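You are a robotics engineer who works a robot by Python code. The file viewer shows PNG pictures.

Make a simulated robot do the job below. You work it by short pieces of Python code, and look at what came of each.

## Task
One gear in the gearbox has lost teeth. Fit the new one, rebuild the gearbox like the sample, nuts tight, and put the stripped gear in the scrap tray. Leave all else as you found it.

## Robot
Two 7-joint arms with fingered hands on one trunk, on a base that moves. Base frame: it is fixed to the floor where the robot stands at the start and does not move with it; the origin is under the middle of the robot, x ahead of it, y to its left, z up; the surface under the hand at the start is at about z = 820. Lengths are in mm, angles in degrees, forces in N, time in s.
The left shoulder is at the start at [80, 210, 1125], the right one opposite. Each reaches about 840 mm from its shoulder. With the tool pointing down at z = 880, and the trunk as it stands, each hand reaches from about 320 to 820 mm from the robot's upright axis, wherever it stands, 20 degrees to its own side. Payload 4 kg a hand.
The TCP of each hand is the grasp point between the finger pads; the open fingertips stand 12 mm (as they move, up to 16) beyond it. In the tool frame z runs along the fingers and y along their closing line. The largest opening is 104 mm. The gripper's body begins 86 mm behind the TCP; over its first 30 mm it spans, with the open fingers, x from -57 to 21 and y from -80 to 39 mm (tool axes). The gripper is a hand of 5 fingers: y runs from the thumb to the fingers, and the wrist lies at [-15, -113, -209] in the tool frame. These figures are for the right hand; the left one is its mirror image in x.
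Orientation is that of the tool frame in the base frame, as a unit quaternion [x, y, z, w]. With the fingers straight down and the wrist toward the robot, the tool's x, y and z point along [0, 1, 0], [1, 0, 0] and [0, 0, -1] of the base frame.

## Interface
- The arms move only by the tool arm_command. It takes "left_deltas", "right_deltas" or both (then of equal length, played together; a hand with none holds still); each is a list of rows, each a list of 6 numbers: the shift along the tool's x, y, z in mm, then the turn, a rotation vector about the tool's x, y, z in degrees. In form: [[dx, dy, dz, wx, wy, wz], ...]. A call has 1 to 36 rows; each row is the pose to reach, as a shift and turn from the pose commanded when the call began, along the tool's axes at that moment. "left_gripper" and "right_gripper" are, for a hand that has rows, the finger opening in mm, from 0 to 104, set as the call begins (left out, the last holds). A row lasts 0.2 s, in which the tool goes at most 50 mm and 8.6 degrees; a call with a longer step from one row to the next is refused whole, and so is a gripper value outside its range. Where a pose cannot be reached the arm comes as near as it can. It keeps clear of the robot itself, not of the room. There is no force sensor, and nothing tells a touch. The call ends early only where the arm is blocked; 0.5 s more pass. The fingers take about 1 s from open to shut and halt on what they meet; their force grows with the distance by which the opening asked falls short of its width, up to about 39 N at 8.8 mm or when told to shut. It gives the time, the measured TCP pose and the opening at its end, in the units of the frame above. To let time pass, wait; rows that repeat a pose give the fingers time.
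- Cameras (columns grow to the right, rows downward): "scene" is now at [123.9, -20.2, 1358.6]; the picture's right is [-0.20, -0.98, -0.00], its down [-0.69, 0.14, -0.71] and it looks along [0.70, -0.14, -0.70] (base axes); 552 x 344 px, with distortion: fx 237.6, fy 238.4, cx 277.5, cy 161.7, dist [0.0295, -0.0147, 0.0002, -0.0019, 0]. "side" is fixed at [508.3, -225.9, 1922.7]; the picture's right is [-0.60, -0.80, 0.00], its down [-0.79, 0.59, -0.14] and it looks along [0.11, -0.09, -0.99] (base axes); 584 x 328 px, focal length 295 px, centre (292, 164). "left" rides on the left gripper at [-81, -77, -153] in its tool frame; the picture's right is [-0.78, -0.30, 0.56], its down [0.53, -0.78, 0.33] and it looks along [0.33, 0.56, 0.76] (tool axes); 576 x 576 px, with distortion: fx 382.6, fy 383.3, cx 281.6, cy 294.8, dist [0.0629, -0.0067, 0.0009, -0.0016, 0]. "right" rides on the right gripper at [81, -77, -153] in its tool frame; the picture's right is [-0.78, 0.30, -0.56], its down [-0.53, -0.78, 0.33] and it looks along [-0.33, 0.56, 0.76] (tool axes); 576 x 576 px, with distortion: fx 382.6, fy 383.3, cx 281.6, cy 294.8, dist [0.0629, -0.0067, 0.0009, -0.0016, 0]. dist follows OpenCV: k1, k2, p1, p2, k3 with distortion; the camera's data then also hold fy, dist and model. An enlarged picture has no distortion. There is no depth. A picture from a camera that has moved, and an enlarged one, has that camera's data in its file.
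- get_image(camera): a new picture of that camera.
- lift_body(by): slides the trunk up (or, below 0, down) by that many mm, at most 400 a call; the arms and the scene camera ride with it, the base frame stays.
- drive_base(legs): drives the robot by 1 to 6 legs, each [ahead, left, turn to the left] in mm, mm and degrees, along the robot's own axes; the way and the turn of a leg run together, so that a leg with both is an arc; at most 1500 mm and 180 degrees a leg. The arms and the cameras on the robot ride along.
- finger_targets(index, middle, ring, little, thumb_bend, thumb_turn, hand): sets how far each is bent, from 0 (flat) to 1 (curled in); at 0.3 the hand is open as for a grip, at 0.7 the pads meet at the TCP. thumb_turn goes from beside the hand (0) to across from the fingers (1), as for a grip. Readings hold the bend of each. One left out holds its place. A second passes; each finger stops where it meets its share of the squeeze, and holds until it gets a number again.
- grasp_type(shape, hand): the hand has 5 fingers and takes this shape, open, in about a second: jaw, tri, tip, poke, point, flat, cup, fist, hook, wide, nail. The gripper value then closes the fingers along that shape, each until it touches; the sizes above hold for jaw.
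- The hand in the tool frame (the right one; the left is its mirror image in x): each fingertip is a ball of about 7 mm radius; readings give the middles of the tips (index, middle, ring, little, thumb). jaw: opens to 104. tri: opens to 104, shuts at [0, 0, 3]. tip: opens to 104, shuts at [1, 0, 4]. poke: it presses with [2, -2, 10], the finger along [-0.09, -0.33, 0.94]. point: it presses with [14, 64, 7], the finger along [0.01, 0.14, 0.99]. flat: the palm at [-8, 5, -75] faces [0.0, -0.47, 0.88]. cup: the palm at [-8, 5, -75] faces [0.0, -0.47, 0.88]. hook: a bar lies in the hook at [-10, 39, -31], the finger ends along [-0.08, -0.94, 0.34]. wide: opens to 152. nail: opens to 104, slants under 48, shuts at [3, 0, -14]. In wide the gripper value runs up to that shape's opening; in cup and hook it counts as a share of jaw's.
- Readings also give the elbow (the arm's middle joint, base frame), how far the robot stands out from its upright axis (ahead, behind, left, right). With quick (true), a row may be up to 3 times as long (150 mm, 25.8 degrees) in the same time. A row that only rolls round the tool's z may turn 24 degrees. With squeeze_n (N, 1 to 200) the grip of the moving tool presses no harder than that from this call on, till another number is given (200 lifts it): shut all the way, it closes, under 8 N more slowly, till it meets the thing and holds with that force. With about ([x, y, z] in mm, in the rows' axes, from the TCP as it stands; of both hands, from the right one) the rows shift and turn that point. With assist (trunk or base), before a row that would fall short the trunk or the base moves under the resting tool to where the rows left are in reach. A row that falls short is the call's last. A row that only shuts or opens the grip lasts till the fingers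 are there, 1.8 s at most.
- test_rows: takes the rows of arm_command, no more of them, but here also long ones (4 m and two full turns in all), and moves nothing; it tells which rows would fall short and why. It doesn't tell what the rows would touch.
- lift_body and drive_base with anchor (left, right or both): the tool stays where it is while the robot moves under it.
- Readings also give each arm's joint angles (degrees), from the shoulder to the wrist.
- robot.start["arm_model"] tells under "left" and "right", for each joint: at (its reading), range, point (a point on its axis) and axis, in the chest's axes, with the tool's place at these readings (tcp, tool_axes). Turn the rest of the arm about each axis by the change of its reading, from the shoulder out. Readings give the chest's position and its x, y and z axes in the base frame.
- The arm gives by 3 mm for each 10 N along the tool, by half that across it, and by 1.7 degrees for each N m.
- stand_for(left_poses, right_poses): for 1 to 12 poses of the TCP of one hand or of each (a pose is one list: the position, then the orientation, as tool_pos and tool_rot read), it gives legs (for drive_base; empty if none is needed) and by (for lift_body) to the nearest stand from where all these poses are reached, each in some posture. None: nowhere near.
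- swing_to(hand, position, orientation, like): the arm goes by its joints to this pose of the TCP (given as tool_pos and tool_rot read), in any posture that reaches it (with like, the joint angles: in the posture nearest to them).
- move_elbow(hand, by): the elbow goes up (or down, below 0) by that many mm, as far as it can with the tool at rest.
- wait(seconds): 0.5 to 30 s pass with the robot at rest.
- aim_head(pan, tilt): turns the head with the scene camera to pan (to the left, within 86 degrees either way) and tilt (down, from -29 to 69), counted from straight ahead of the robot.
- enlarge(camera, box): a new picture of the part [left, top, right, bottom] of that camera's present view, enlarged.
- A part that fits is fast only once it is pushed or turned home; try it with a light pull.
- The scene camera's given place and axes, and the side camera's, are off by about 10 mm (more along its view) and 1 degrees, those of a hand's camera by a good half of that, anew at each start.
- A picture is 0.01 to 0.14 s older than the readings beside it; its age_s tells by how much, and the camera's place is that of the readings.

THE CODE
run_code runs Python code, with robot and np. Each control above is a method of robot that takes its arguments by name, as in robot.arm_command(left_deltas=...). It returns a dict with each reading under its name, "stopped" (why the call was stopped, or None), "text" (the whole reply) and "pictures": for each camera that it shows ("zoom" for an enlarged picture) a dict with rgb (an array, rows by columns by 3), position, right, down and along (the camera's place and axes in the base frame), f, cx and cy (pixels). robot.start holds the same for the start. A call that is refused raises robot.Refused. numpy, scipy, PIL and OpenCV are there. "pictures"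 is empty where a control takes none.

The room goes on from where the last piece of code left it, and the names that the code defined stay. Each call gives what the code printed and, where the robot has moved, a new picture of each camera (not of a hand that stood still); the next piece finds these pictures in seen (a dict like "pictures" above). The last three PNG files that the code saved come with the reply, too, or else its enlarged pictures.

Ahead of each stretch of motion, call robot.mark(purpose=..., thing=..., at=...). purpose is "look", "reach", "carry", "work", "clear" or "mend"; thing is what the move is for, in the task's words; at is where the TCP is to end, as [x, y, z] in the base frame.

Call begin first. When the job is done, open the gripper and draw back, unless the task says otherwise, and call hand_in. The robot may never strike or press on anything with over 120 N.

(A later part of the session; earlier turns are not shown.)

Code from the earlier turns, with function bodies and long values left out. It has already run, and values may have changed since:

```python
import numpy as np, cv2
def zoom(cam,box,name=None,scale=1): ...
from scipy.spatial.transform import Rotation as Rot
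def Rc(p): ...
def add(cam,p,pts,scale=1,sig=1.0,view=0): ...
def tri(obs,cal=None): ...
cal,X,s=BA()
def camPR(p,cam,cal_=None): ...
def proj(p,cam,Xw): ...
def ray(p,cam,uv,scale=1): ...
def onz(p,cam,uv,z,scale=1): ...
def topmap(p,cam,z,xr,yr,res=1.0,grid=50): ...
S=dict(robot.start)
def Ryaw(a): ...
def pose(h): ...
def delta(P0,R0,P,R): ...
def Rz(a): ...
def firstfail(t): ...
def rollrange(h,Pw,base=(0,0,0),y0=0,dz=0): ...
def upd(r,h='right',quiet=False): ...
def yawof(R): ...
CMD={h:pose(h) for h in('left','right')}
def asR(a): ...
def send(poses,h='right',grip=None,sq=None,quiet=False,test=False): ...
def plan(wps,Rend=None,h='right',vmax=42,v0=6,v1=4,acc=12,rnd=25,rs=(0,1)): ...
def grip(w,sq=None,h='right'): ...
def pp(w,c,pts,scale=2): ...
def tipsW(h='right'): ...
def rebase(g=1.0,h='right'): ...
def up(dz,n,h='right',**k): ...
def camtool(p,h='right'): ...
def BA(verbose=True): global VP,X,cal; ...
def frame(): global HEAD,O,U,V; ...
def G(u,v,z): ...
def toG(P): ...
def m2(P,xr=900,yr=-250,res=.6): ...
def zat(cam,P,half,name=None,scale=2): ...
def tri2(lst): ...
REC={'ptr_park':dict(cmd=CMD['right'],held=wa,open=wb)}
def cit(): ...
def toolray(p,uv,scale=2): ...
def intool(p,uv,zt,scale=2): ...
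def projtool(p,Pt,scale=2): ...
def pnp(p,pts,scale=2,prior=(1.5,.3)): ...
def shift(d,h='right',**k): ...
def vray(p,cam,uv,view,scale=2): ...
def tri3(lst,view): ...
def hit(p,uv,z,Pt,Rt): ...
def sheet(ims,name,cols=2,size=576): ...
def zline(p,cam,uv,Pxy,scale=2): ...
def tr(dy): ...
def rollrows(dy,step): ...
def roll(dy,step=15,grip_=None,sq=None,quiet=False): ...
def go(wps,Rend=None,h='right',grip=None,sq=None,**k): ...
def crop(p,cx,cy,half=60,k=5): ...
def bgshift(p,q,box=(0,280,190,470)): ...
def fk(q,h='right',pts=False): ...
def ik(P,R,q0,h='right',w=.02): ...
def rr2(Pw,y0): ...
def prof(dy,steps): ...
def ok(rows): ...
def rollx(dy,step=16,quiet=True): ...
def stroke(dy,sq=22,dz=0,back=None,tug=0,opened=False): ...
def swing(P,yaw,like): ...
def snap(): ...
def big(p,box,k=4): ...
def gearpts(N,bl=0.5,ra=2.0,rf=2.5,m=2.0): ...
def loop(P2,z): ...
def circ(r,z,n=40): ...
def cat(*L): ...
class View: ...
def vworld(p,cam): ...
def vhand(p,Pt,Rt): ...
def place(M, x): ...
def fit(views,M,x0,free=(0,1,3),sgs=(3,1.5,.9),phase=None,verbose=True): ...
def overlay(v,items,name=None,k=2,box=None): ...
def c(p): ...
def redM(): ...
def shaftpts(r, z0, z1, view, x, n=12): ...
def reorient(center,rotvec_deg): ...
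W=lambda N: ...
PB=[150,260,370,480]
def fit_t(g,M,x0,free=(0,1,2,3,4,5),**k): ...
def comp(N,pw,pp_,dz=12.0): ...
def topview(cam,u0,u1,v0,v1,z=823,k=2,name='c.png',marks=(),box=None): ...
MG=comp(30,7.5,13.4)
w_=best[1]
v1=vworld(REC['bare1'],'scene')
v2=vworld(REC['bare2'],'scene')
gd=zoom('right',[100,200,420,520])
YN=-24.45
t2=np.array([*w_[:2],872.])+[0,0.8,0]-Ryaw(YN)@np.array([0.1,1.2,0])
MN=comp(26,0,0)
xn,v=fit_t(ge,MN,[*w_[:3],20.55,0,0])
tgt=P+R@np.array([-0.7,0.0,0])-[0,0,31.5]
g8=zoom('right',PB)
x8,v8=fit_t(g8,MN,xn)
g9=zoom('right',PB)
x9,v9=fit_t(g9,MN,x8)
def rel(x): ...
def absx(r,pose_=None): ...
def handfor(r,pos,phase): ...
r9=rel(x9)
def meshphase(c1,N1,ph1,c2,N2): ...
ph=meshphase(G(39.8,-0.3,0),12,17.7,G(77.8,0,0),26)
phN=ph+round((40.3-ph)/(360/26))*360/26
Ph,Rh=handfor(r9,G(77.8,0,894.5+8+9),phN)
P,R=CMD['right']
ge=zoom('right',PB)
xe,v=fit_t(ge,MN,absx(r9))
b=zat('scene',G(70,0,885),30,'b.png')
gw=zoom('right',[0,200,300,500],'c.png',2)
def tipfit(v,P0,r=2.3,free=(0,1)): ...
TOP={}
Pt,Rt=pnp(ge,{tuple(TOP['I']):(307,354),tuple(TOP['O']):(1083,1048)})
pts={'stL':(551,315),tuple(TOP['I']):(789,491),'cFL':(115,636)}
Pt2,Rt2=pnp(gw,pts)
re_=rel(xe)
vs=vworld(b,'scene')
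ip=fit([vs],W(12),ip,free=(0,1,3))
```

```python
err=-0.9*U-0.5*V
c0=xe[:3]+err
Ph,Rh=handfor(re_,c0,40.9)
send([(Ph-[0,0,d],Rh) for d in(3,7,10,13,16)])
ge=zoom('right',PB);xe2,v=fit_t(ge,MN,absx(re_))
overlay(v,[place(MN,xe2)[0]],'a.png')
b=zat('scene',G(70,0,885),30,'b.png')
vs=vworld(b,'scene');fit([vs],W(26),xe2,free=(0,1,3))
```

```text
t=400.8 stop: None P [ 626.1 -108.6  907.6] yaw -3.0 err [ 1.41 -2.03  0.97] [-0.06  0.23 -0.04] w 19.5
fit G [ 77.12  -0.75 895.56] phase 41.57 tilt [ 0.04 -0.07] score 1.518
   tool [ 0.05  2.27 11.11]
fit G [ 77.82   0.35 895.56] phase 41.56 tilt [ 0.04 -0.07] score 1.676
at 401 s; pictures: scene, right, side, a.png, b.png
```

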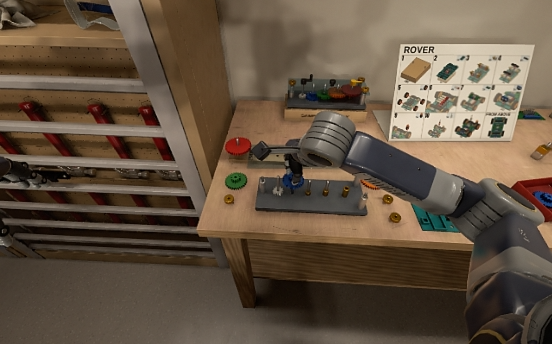

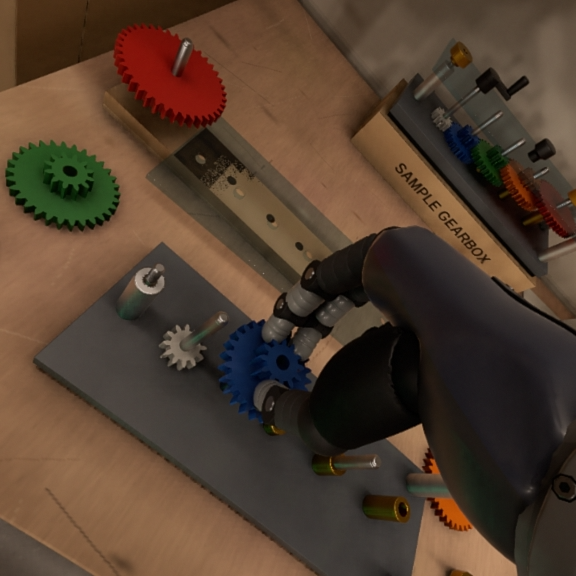

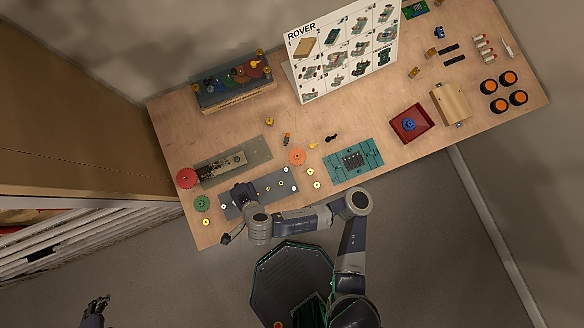

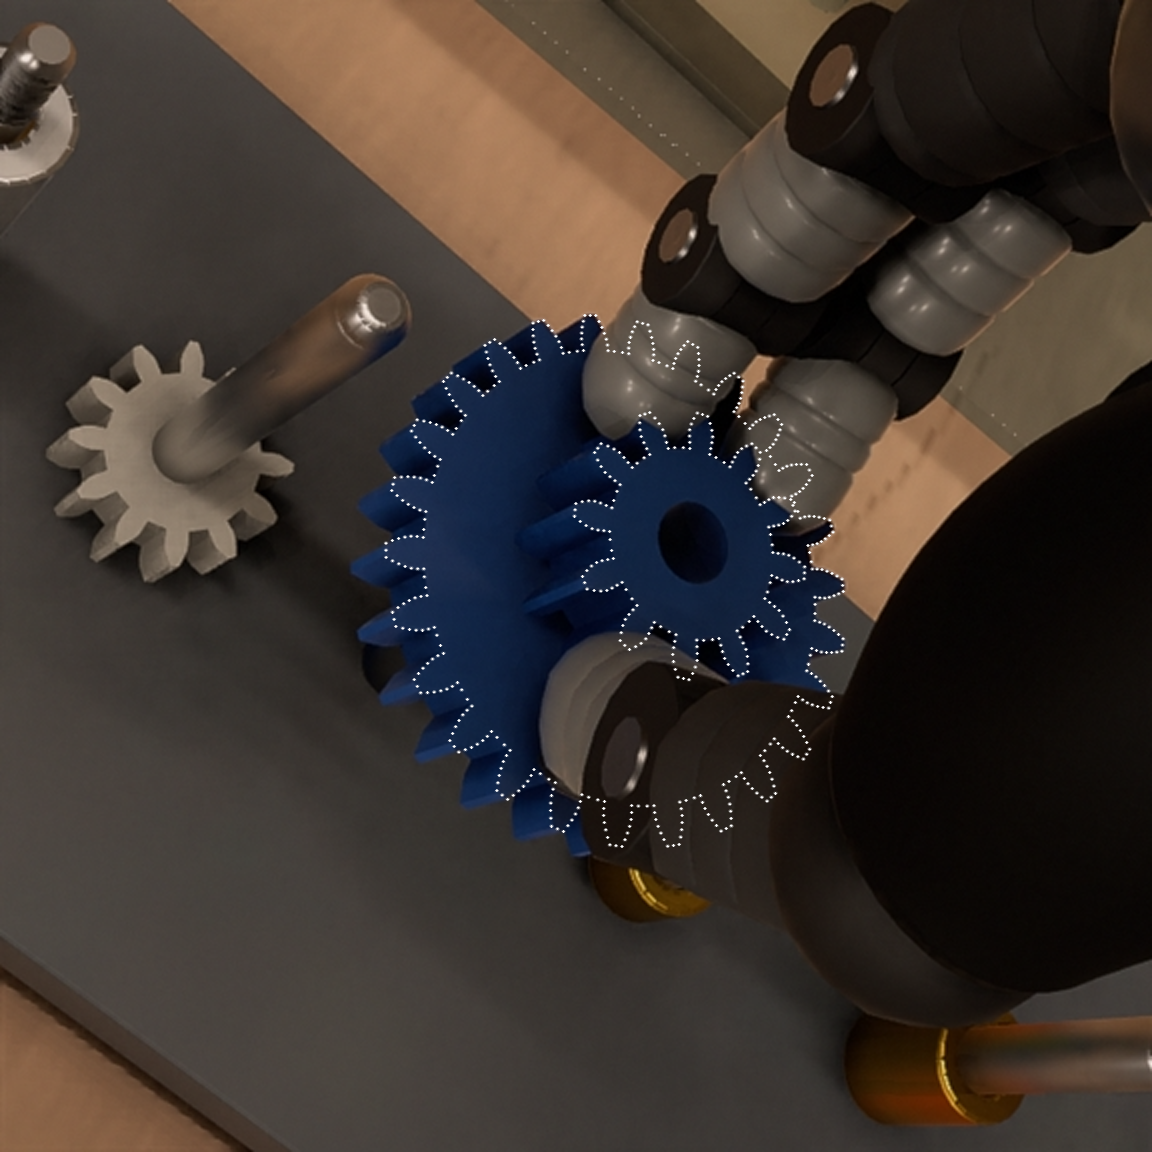

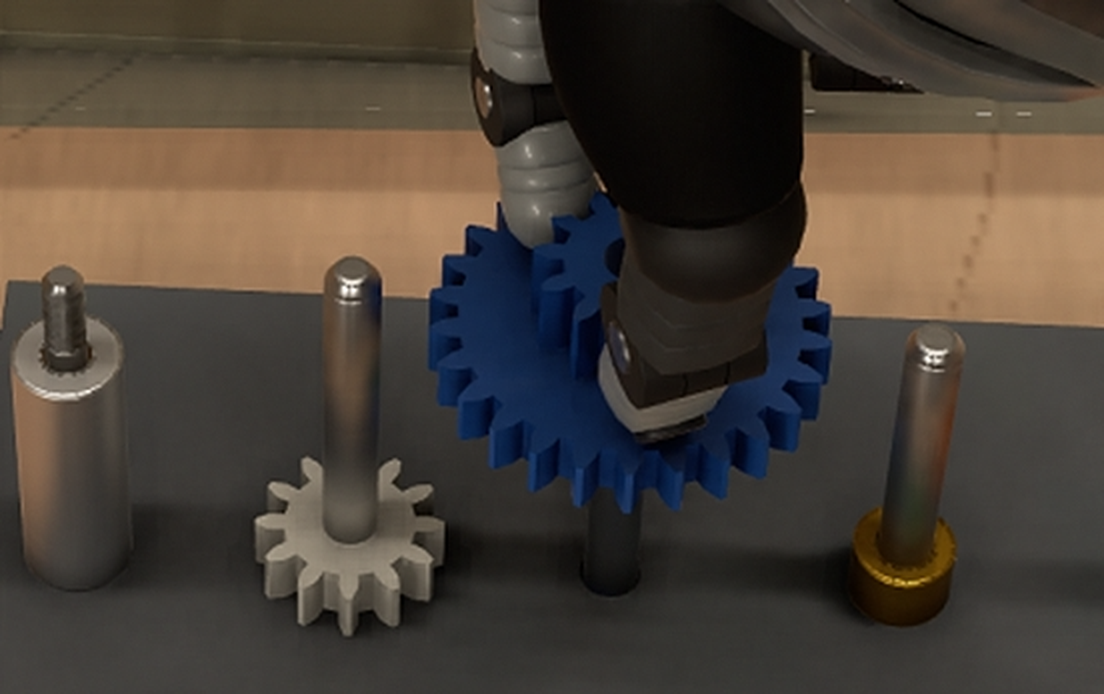

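```python
re_=rel(xe2)
Ph,Rh=handfor(re_,xe2[:3],40.9)
send([(Ph-[0,0,d],Rh) for d in(5,12,20,27,32,35.5)])
ge=zoom('right',PB);xe3,v=fit_t(ge,MN,absx(re_))
ih=fit([v],W(12),ip+[0,.6,0,0,0,0],free=(0,1,2,3))
print('mesh wants',meshphase(ih,12,ih[3],xe3,26)+2*360/26)
overlay(v,[place(MN,xe3)[0],place(W(12),ih)[0]],'a.png')
b=zat('scene',G(62,0,862),24,'b.png')
vs=vworld(b,'scene');fit([vs],W(26),xe3,free=(0,1,3))
```

```text
t=402.2 stop: None P [ 625.9 -108.9  871.5] yaw -3.6 err [ 1.2  -2.36  0.36] [-0.1   0.25  0.06] w 19.5
fit G [ 77.41  -0.6  859.98] phase 41.92 tilt [ 0.12 -0.05] score 1.423
   tool [-0.27  2.36 11.19]
fit G [ 38.97  -0.52 848.48] phase 17.60 tilt [0. 0.] score 2.133
mesh wants 40.10223164979153
fit G [ 77.92   0.38 859.98] phase 42.20 tilt [ 0.12 -0.05] score 1.551
at 402 s; pictures: scene, right, side, a.png, b.png
```

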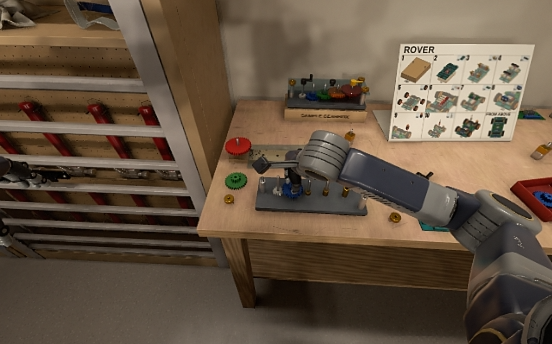

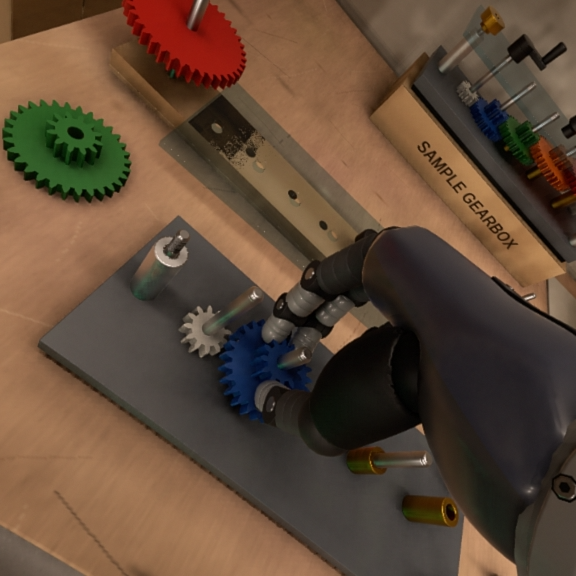

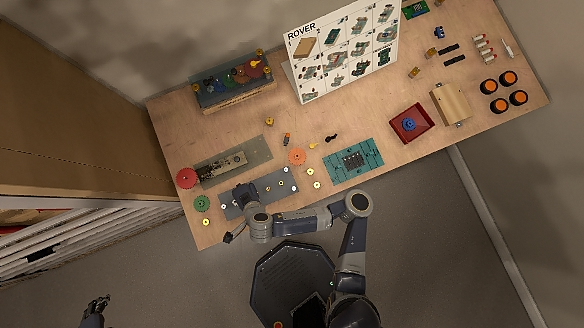

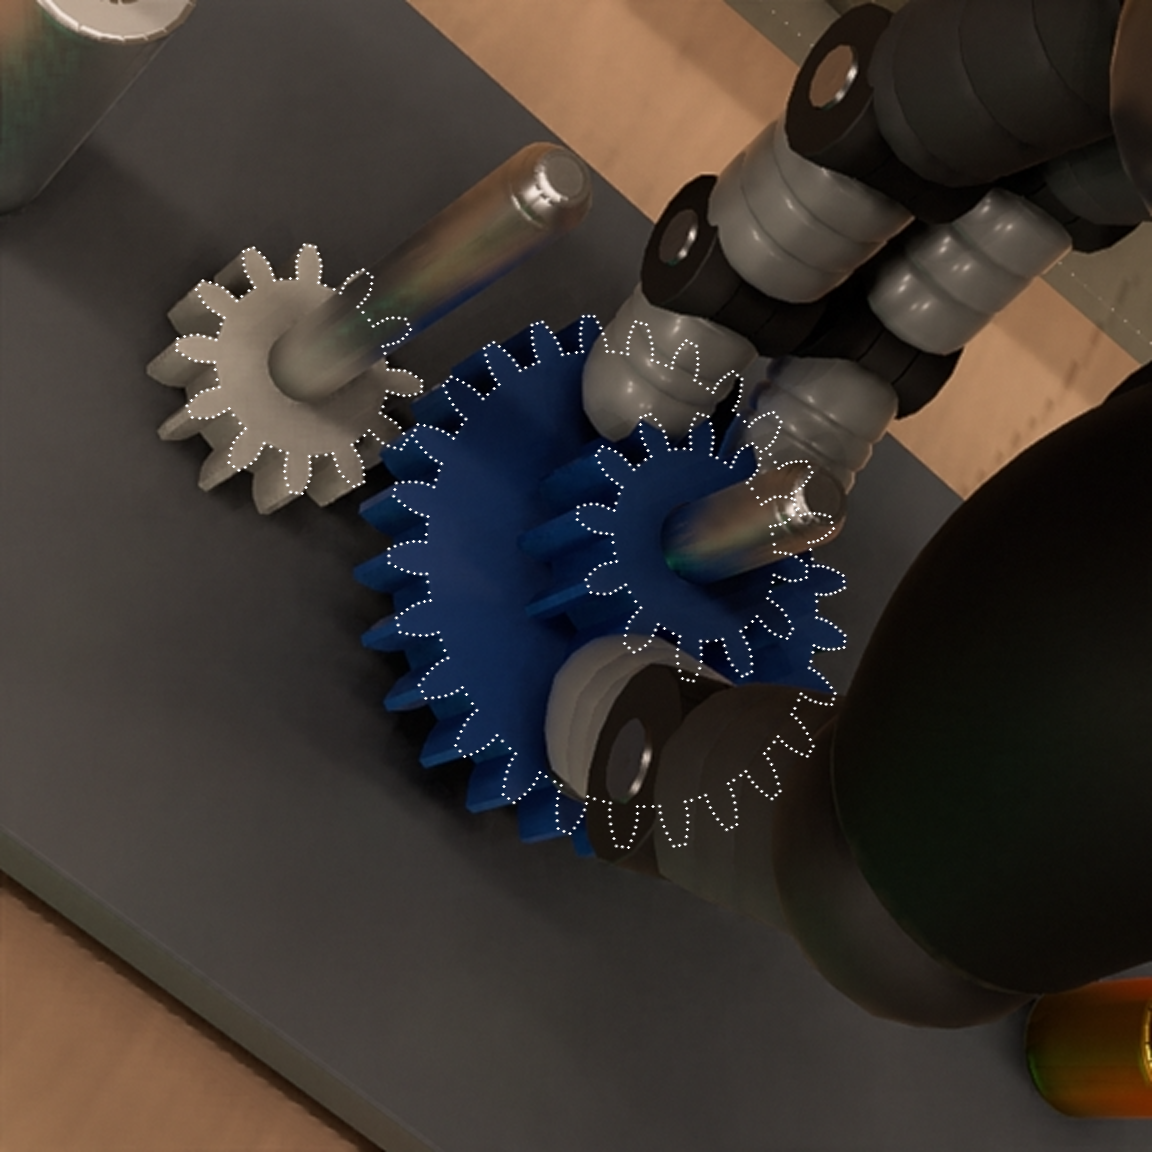

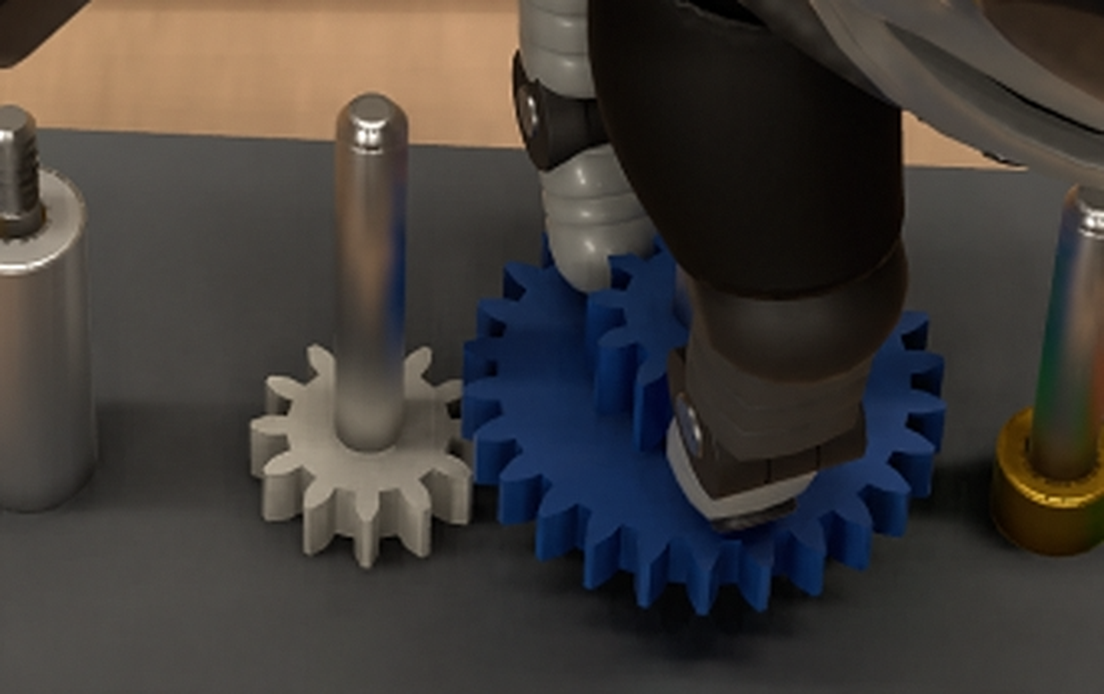

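```python
re_=rel(xe3)
Ph,Rh=handfor(re_,xe3[:3],40.2)
send([(Ph-[0,0,d],Rh) for d in(0.7,2.5,5,8.5,11.3,12.6)])
ge=zoom('right',PB);xe4,v=fit_t(ge,MN,absx(re_))
ih=fit([v],W(12),ih,free=(0,1,2,3))
overlay(v,[place(MN,xe4)[0],place(W(12),ih)[0]],'a.png')
b=zat('scene',G(62,0,862),24,'b.png')
```

```text
t=403.9 stop: None P [ 626.4 -108.7  858.9] yaw -5.4 err [ 1.68 -2.26  0.36] [ 0.03  0.06 -0.01] w 20.1
fit G [ 77.07  -0.71 847.55] phase 40.16 tilt [ 0.21 -1.12] score 1.459
   tool [ 0.09  2.3  11.03]
fit G [ 39.06  -1.08 848.66] phase 17.61 tilt [0. 0.] score 2.392
at 404 s; pictures: scene, right, side, a.png, b.png
```

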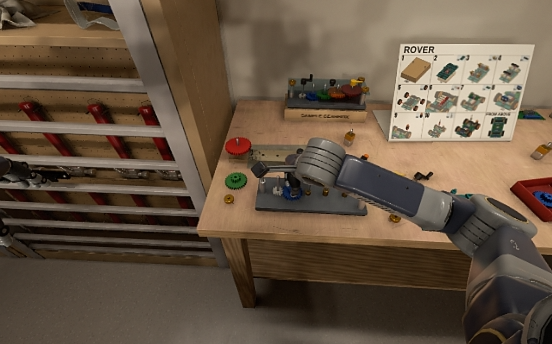

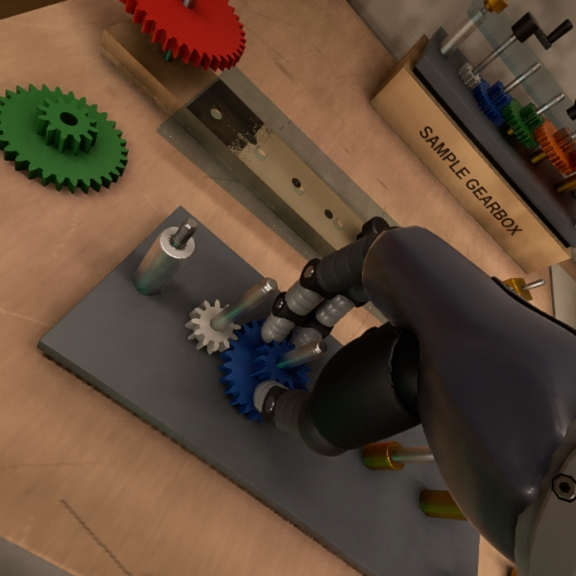

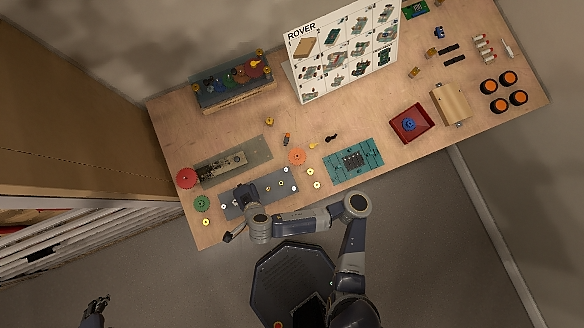

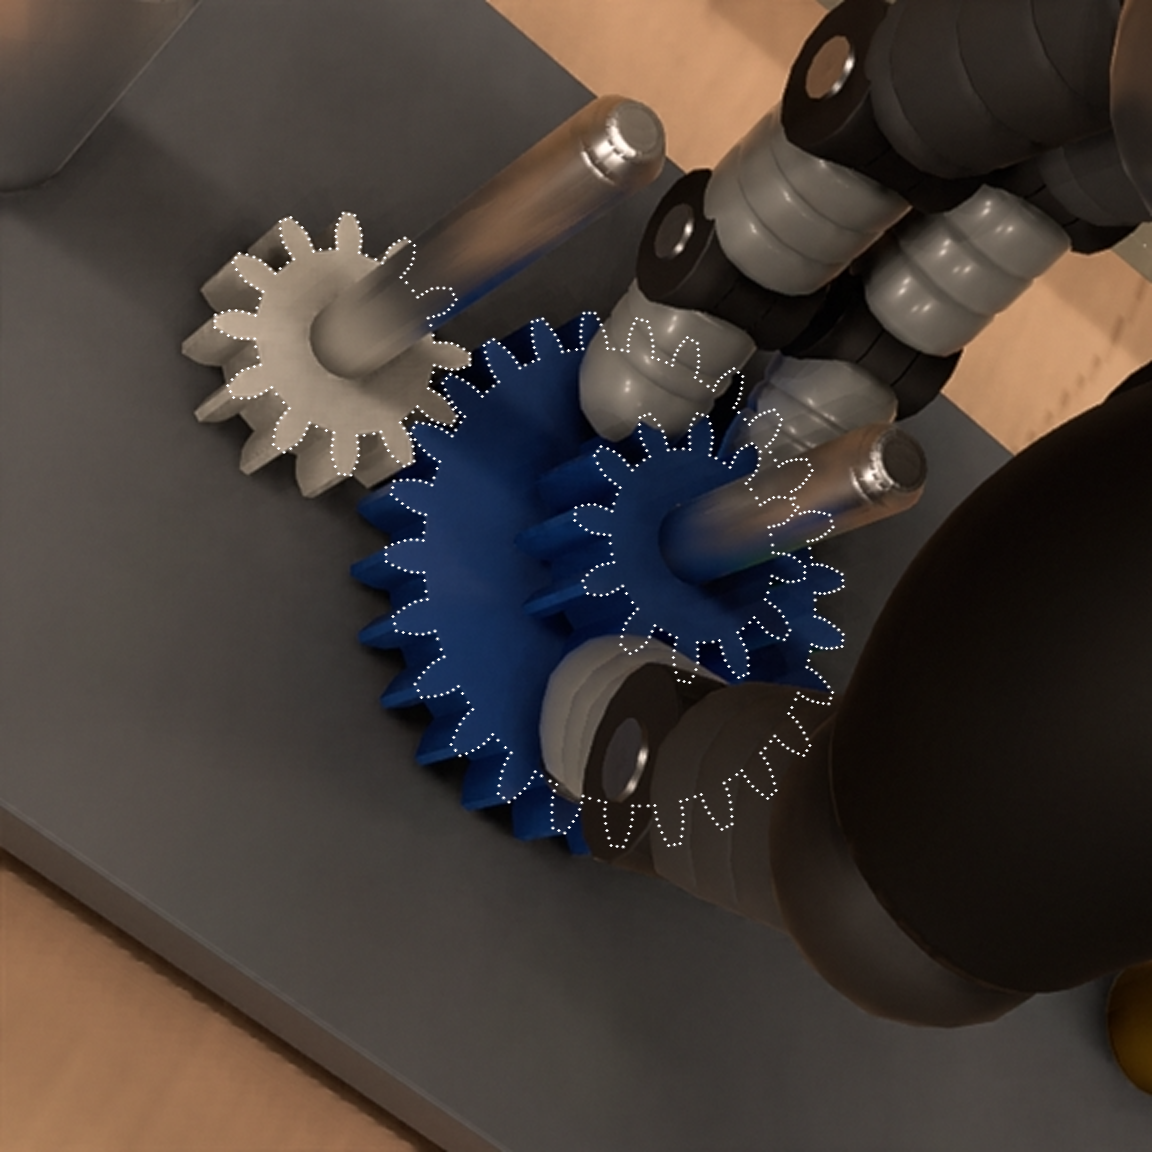

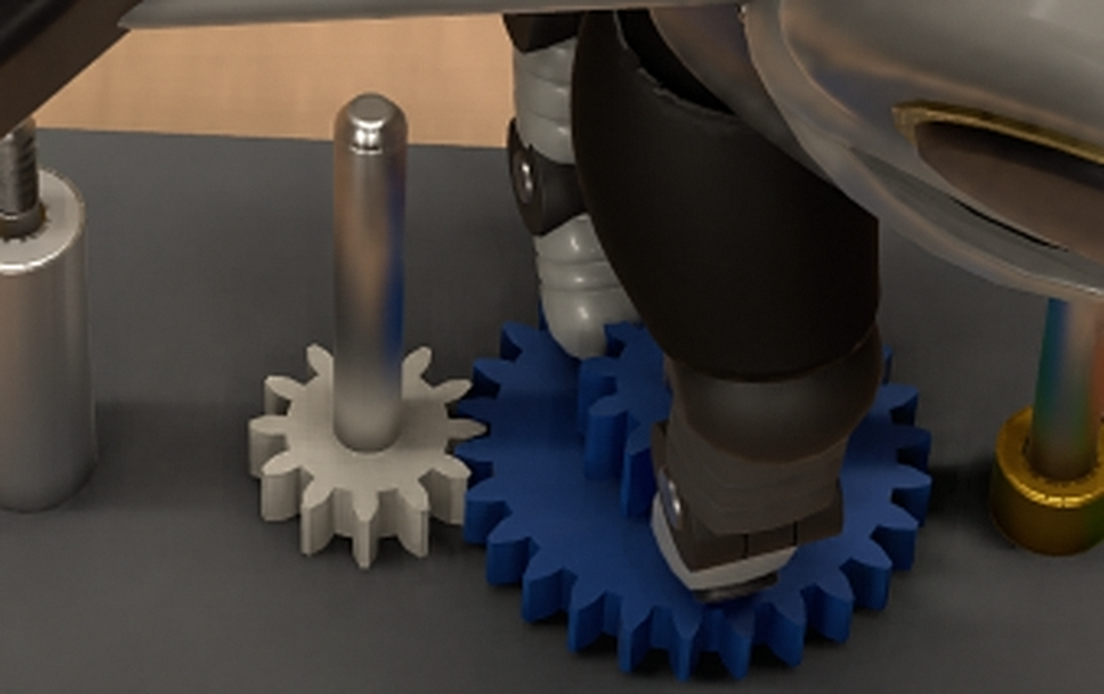

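```python
P,R=CMD['right']
robot.mark(purpose='clear',thing='new blue gear',at=[float(x) for x in P+[0,0,65]])
send([CMD['right']],grip=40,quiet=True)
gd=zoom('right',PB);xB,v=fit_t(gd,MN,xe4);ih=fit([v],W(12),ih,free=(0,1,2,3))
REC['blue_set']=dict(cmd=CMD['right'],x=xB,ip=ih)
xg=REC['gr_park']['x'];YG=-0.6
t2=np.array([*xg[:2],872.])+[0,0.8,0]-Ryaw(YG)@np.array([0.0,1.3,0])
robot.mark(purpose='reach',thing='green gear',at=[float(x) for x in t2-[0,0,32]])
go([[P[0],P[1],930],[t2[0],t2[1],930],t2],YG,v0=6,acc=10,rnd=22,rs=(.3,.9))
ge=zoom('right',PB)
xg,v=fit_t(ge,MG,xg)
b=zat('scene',G(80,0,862),30,'b.png');vs=vworld(b,'scene')
xBs=fit([vs],MN,[*G(77.8,0,846.9),xB[3],0,0],free=(0,1,3));ips=fit([vs],W(12),ip,free=(0,1,3))
for k in 'IBG': print(k,toG(tipfit(vs,TOP[k])))
overlay(v,[place(MG,xg)[0]],'a.png')
```

```text
fit G [ 77.31  -0.29 846.1 ] phase 41.28 tilt [ 0.2  -0.21] score 1.654
   tool [-0.24  2.66 12.47]
fit G [ 39.41  -0.93 848.1 ] phase 17.54 tilt [0. 0.] score 2.347
t=407.9 stop: None P [711.7  35.4 872.6] yaw -0.5 err [ 2.21 -2.12  0.6 ] [-0.24 -0.24  0.11] w 40.3
fit G [-83.36  43.58 828.56] phase 8.24 tilt [0.31 0.15] score 1.939
   tool [ 0.76  0.11 43.44]
fit G [ 77.36   0.44 846.9 ] phase 41.16 tilt [0. 0.] score 2.246
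fit G [ 39.6   -0.72 849.3 ] phase 17.56 tilt [0. 0.] score 2.534
I [ 39.72   0.71 903.  ]
B [ 76.51  -0.11 894.5 ]
G [119.24  -0.03 894.5 ]
at 408 s; pictures: scene, right, side, b.png, a.png
```

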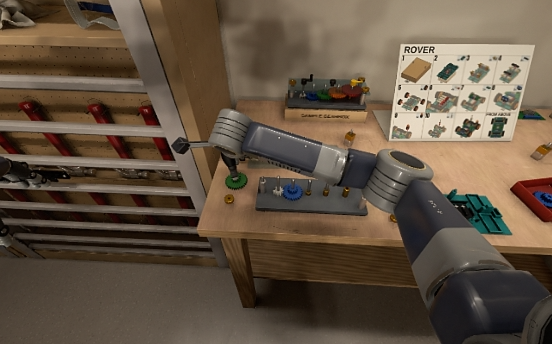

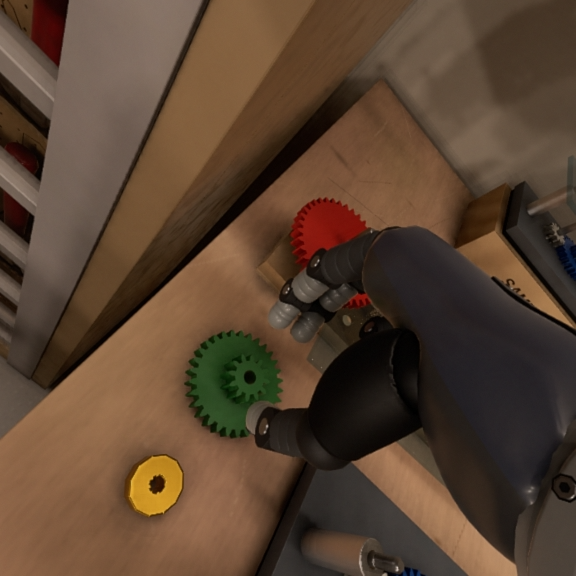

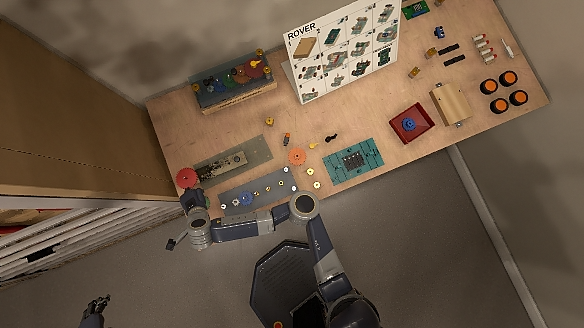

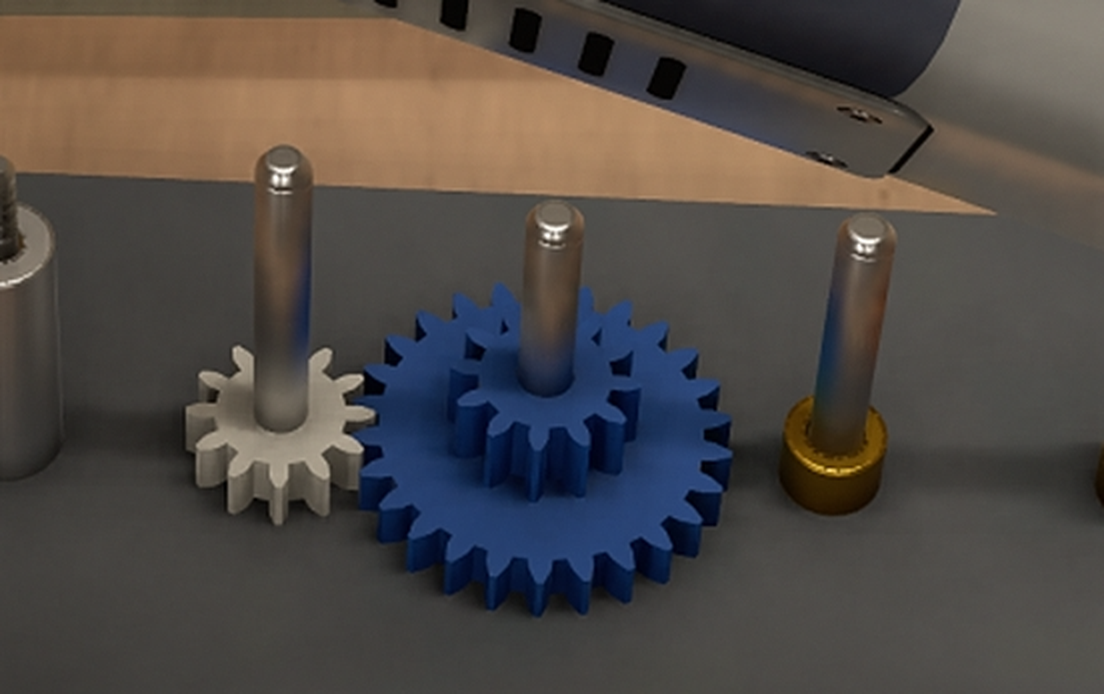

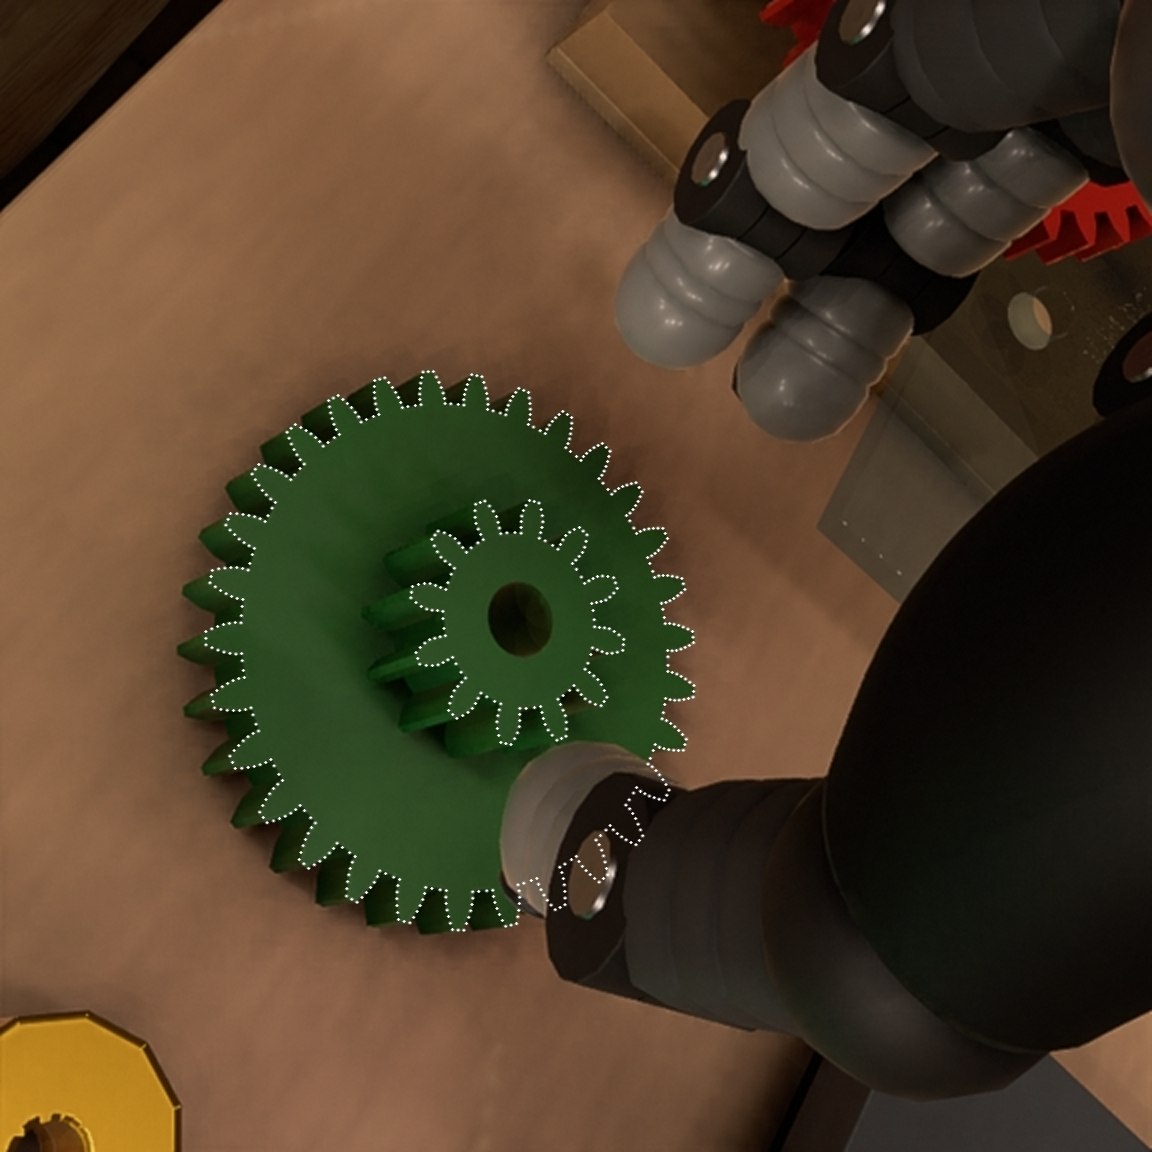

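```python
P,R=CMD['right']
tgt=P+R@np.array([0.7,-1.2,0])-[0,0,31.8]
robot.mark(purpose='reach',thing='green gear',at=[float(x) for x in tgt])
go([tgt],None,v0=6,v1=3,acc=7)
grip(10,15)
g9=zoom('right',PB);x9,v9=fit_t(g9,MG,xg)
r9=rel(x9)
ph=meshphase(G(77.5,0.2,0),12,41.2,G(119.5,0,0),30);print('wanted',ph)
phG=ph+round((x9[3]-3-ph)/12)*12;print(phG)
Ph,Rh=handfor(r9,G(119.3,-0.2,894.5+8+9),phG);print(Ph,yawof(Rh))
P,R=CMD['right']
robot.mark(purpose='carry',thing='green gear',at=[float(x) for x in Ph-[0,0,54]])
go([[P[0],P[1],936],[Ph[0],Ph[1],936],Ph],Rh,v0=5,acc=9,rnd=22,rs=(.3,.85),vmax=38)
ge=zoom('right',PB);xe,v=fit_t(ge,MG,absx(r9))
overlay(v,[place(MG,xe)[0]],'a.png')
b=zat('scene',G(112,0,885),30,'b.png');vs=vworld(b,'scene')
xs=fit([vs],W(30),xe,free=(0,1,3))
xb_=fit([v],MN,xBs,free=(0,1,2,3))
print('blue by scene',toG(xBs[:3]))
```

```text
t=408.9 stop: None P [710.8  37.5 841.6] yaw -0.5 err [ 2.5  -0.73  1.4 ] [-0.24 -0.24  0.11] w 40.3
t=410.2 stop: None P [710.8  37.5 841.6] yaw -0.5 err [ 2.5  -0.73  1.4 ] [-0.24 -0.24  0.11] w 20.1
 tips [8.5, 16.4, 3.8] [-9.3, 15.9, 3.7] [0.1, -17.0, 1.5]
fit G [-83.92  44.37 828.89] phase 7.87 tilt [0.31 1.14] score 1.606
   tool [ 0.42  2.21 11.31]
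wanted 11.185430572474104
-0.8145694275258961
[ 614.82 -147.32  922.77] -9.285374852306855
t=413.0 stop: None P [ 616.4 -148.9  924.3] yaw -9.6 err [ 1.58 -1.58  1.53] [ 0.01  0.23 -0.28] w 20.0
fit G [119.2   -0.15 911.34] phase 0.27 tilt [ 0.35 -0.37] score 1.586
   tool [ 0.51  2.27 11.47]
fit G [119.38   0.58 911.34] phase 0.19 tilt [ 0.35 -0.37] score 1.796
fit G [ 77.23   0.28 846.7 ] phase 41.36 tilt [0. 0.] score 1.418
blue by scene [ 77.36   0.44 846.9 ]
at 413 s; pictures: scene, right, side, a.png, b.png
```

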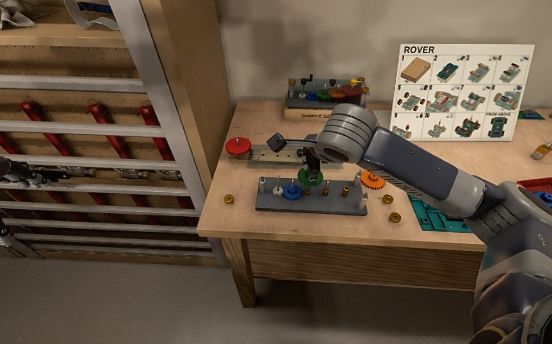

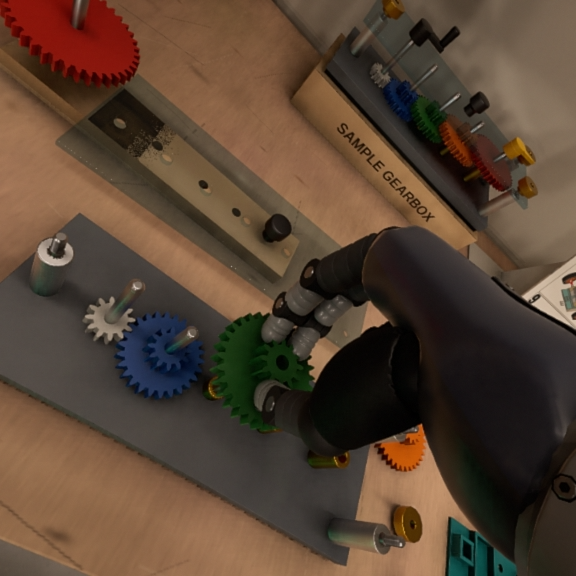

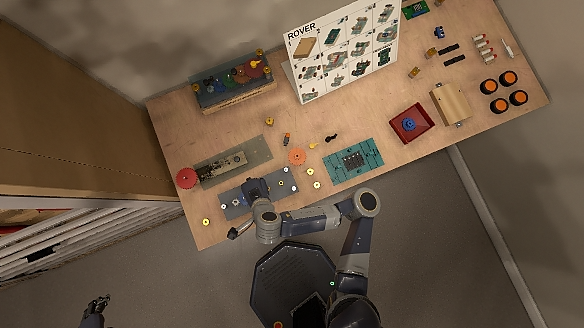

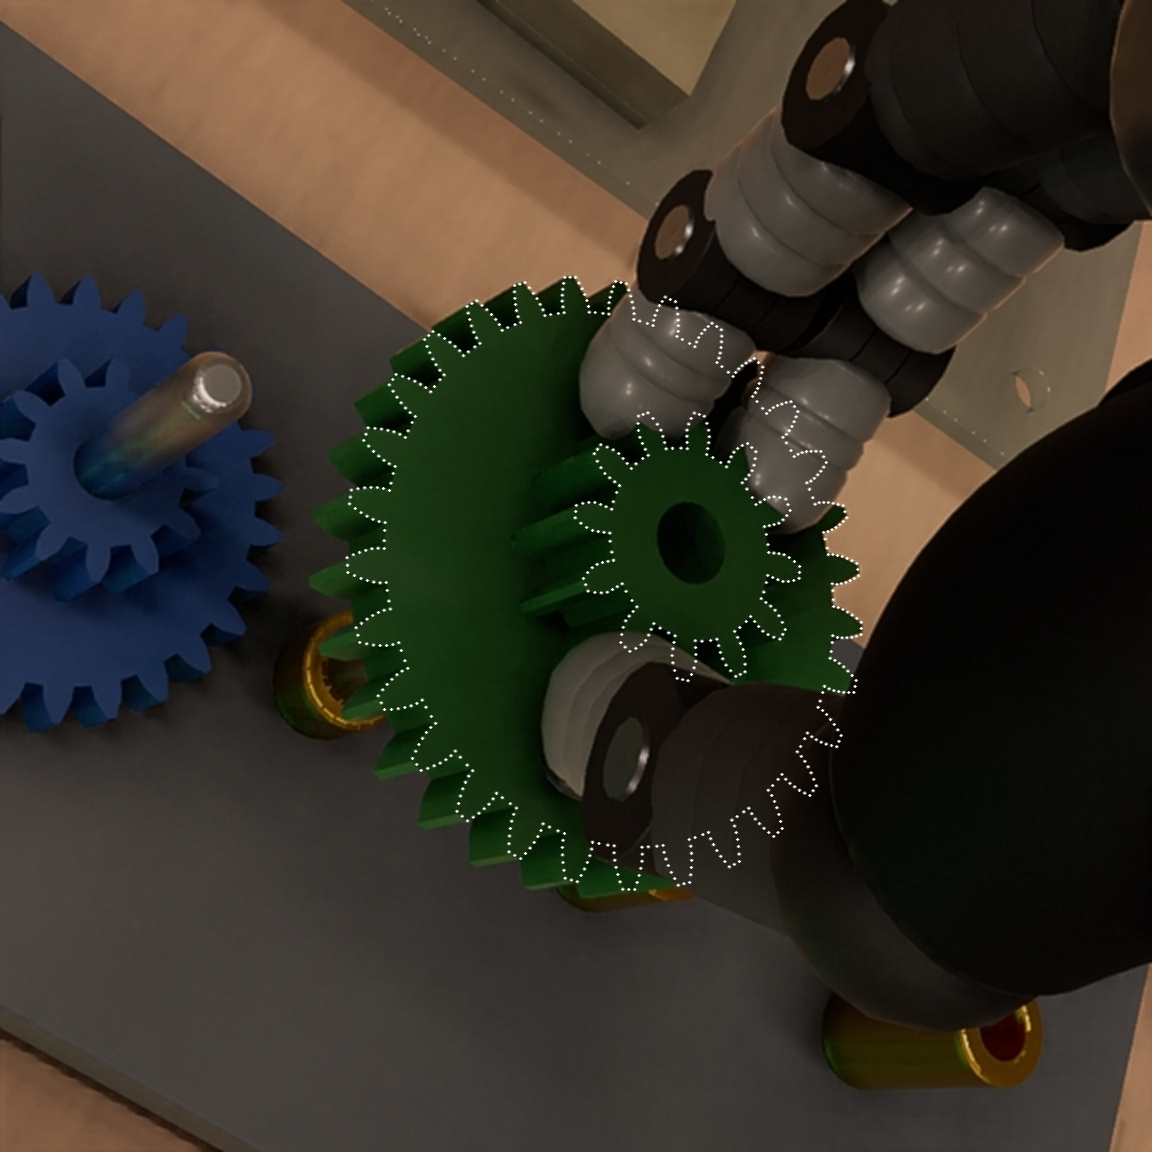

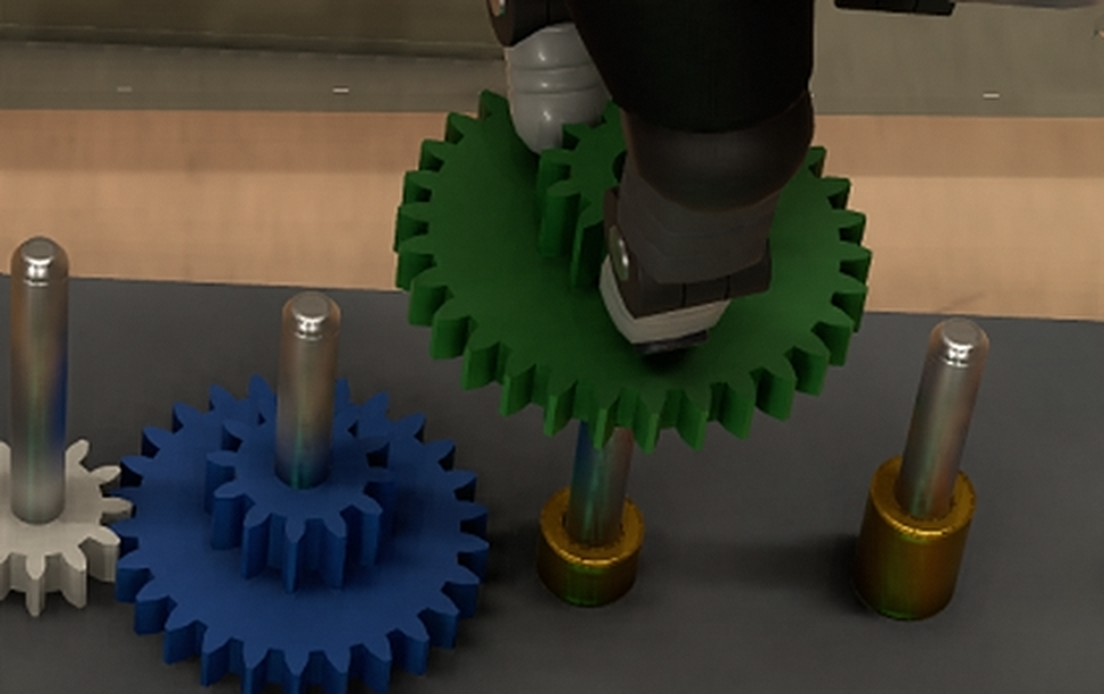

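```python
re_=rel(xe)
Ph,Rh=handfor(re_,xe[:3]-0.15*V,phG)
send([(Ph-[0,0,d],Rh) for d in(3.5,7,10,13,16)])
ge=zoom('right',PB);xe2,v=fit_t(ge,MG,absx(re_))
r2=rel(xe2);print(r2[0]-re_[0])
if abs(r2[0][2]-re_[0][2])<0.6 and np.abs(xe2[4:]).max()<2:
    Ph,Rh=handfor(r2,xe2[:3],phG)
    send([(Ph-[0,0,d],Rh) for d in(5,12,19,23.5,26)])
    ge=zoom('right',PB);xe3,v=fit_t(ge,MG,absx(r2))
    xb_=fit([v],MN,xb_,free=(0,1,2,3))
    print('mesh wants',meshphase(xb_,12,xb_[3],xe3,30)-12)
    overlay(v,[place(MG,xe3)[0],place(MN,xb_)[0]],'a.png')
b=zat('scene',G(105,0,870),26,'b.png')
```

```text
t=414.3 stop: None P [ 615.5 -146.9  909. ] yaw -10.4 err [0.75 0.27 2.22] [-0.11  0.05 -0.02] w 20.0
fit G [119.14  -0.37 895.48] phase -0.78 tilt [-0.01 -0.12] score 1.589
   tool [ 0.57  2.2  11.33]
[ 0.06 -0.06 -0.14]
t=415.6 stop: None P [ 615.2 -149.7  880.4] yaw -10.4 err [ 0.43 -2.53 -0.39] [-0.12 -0.07  0.01] w 20.3
fit G [119.24  -0.3  869.44] phase -0.82 tilt [-0.42 -0.17] score 1.545
   tool [ 0.47  2.26 11.37]
fit G [ 76.68   0.39 846.89] phase 41.27 tilt [0. 0.] score 1.519
mesh wants -1.7672522494923868
at 416 s; pictures: scene, right, side, a.png, b.png
```

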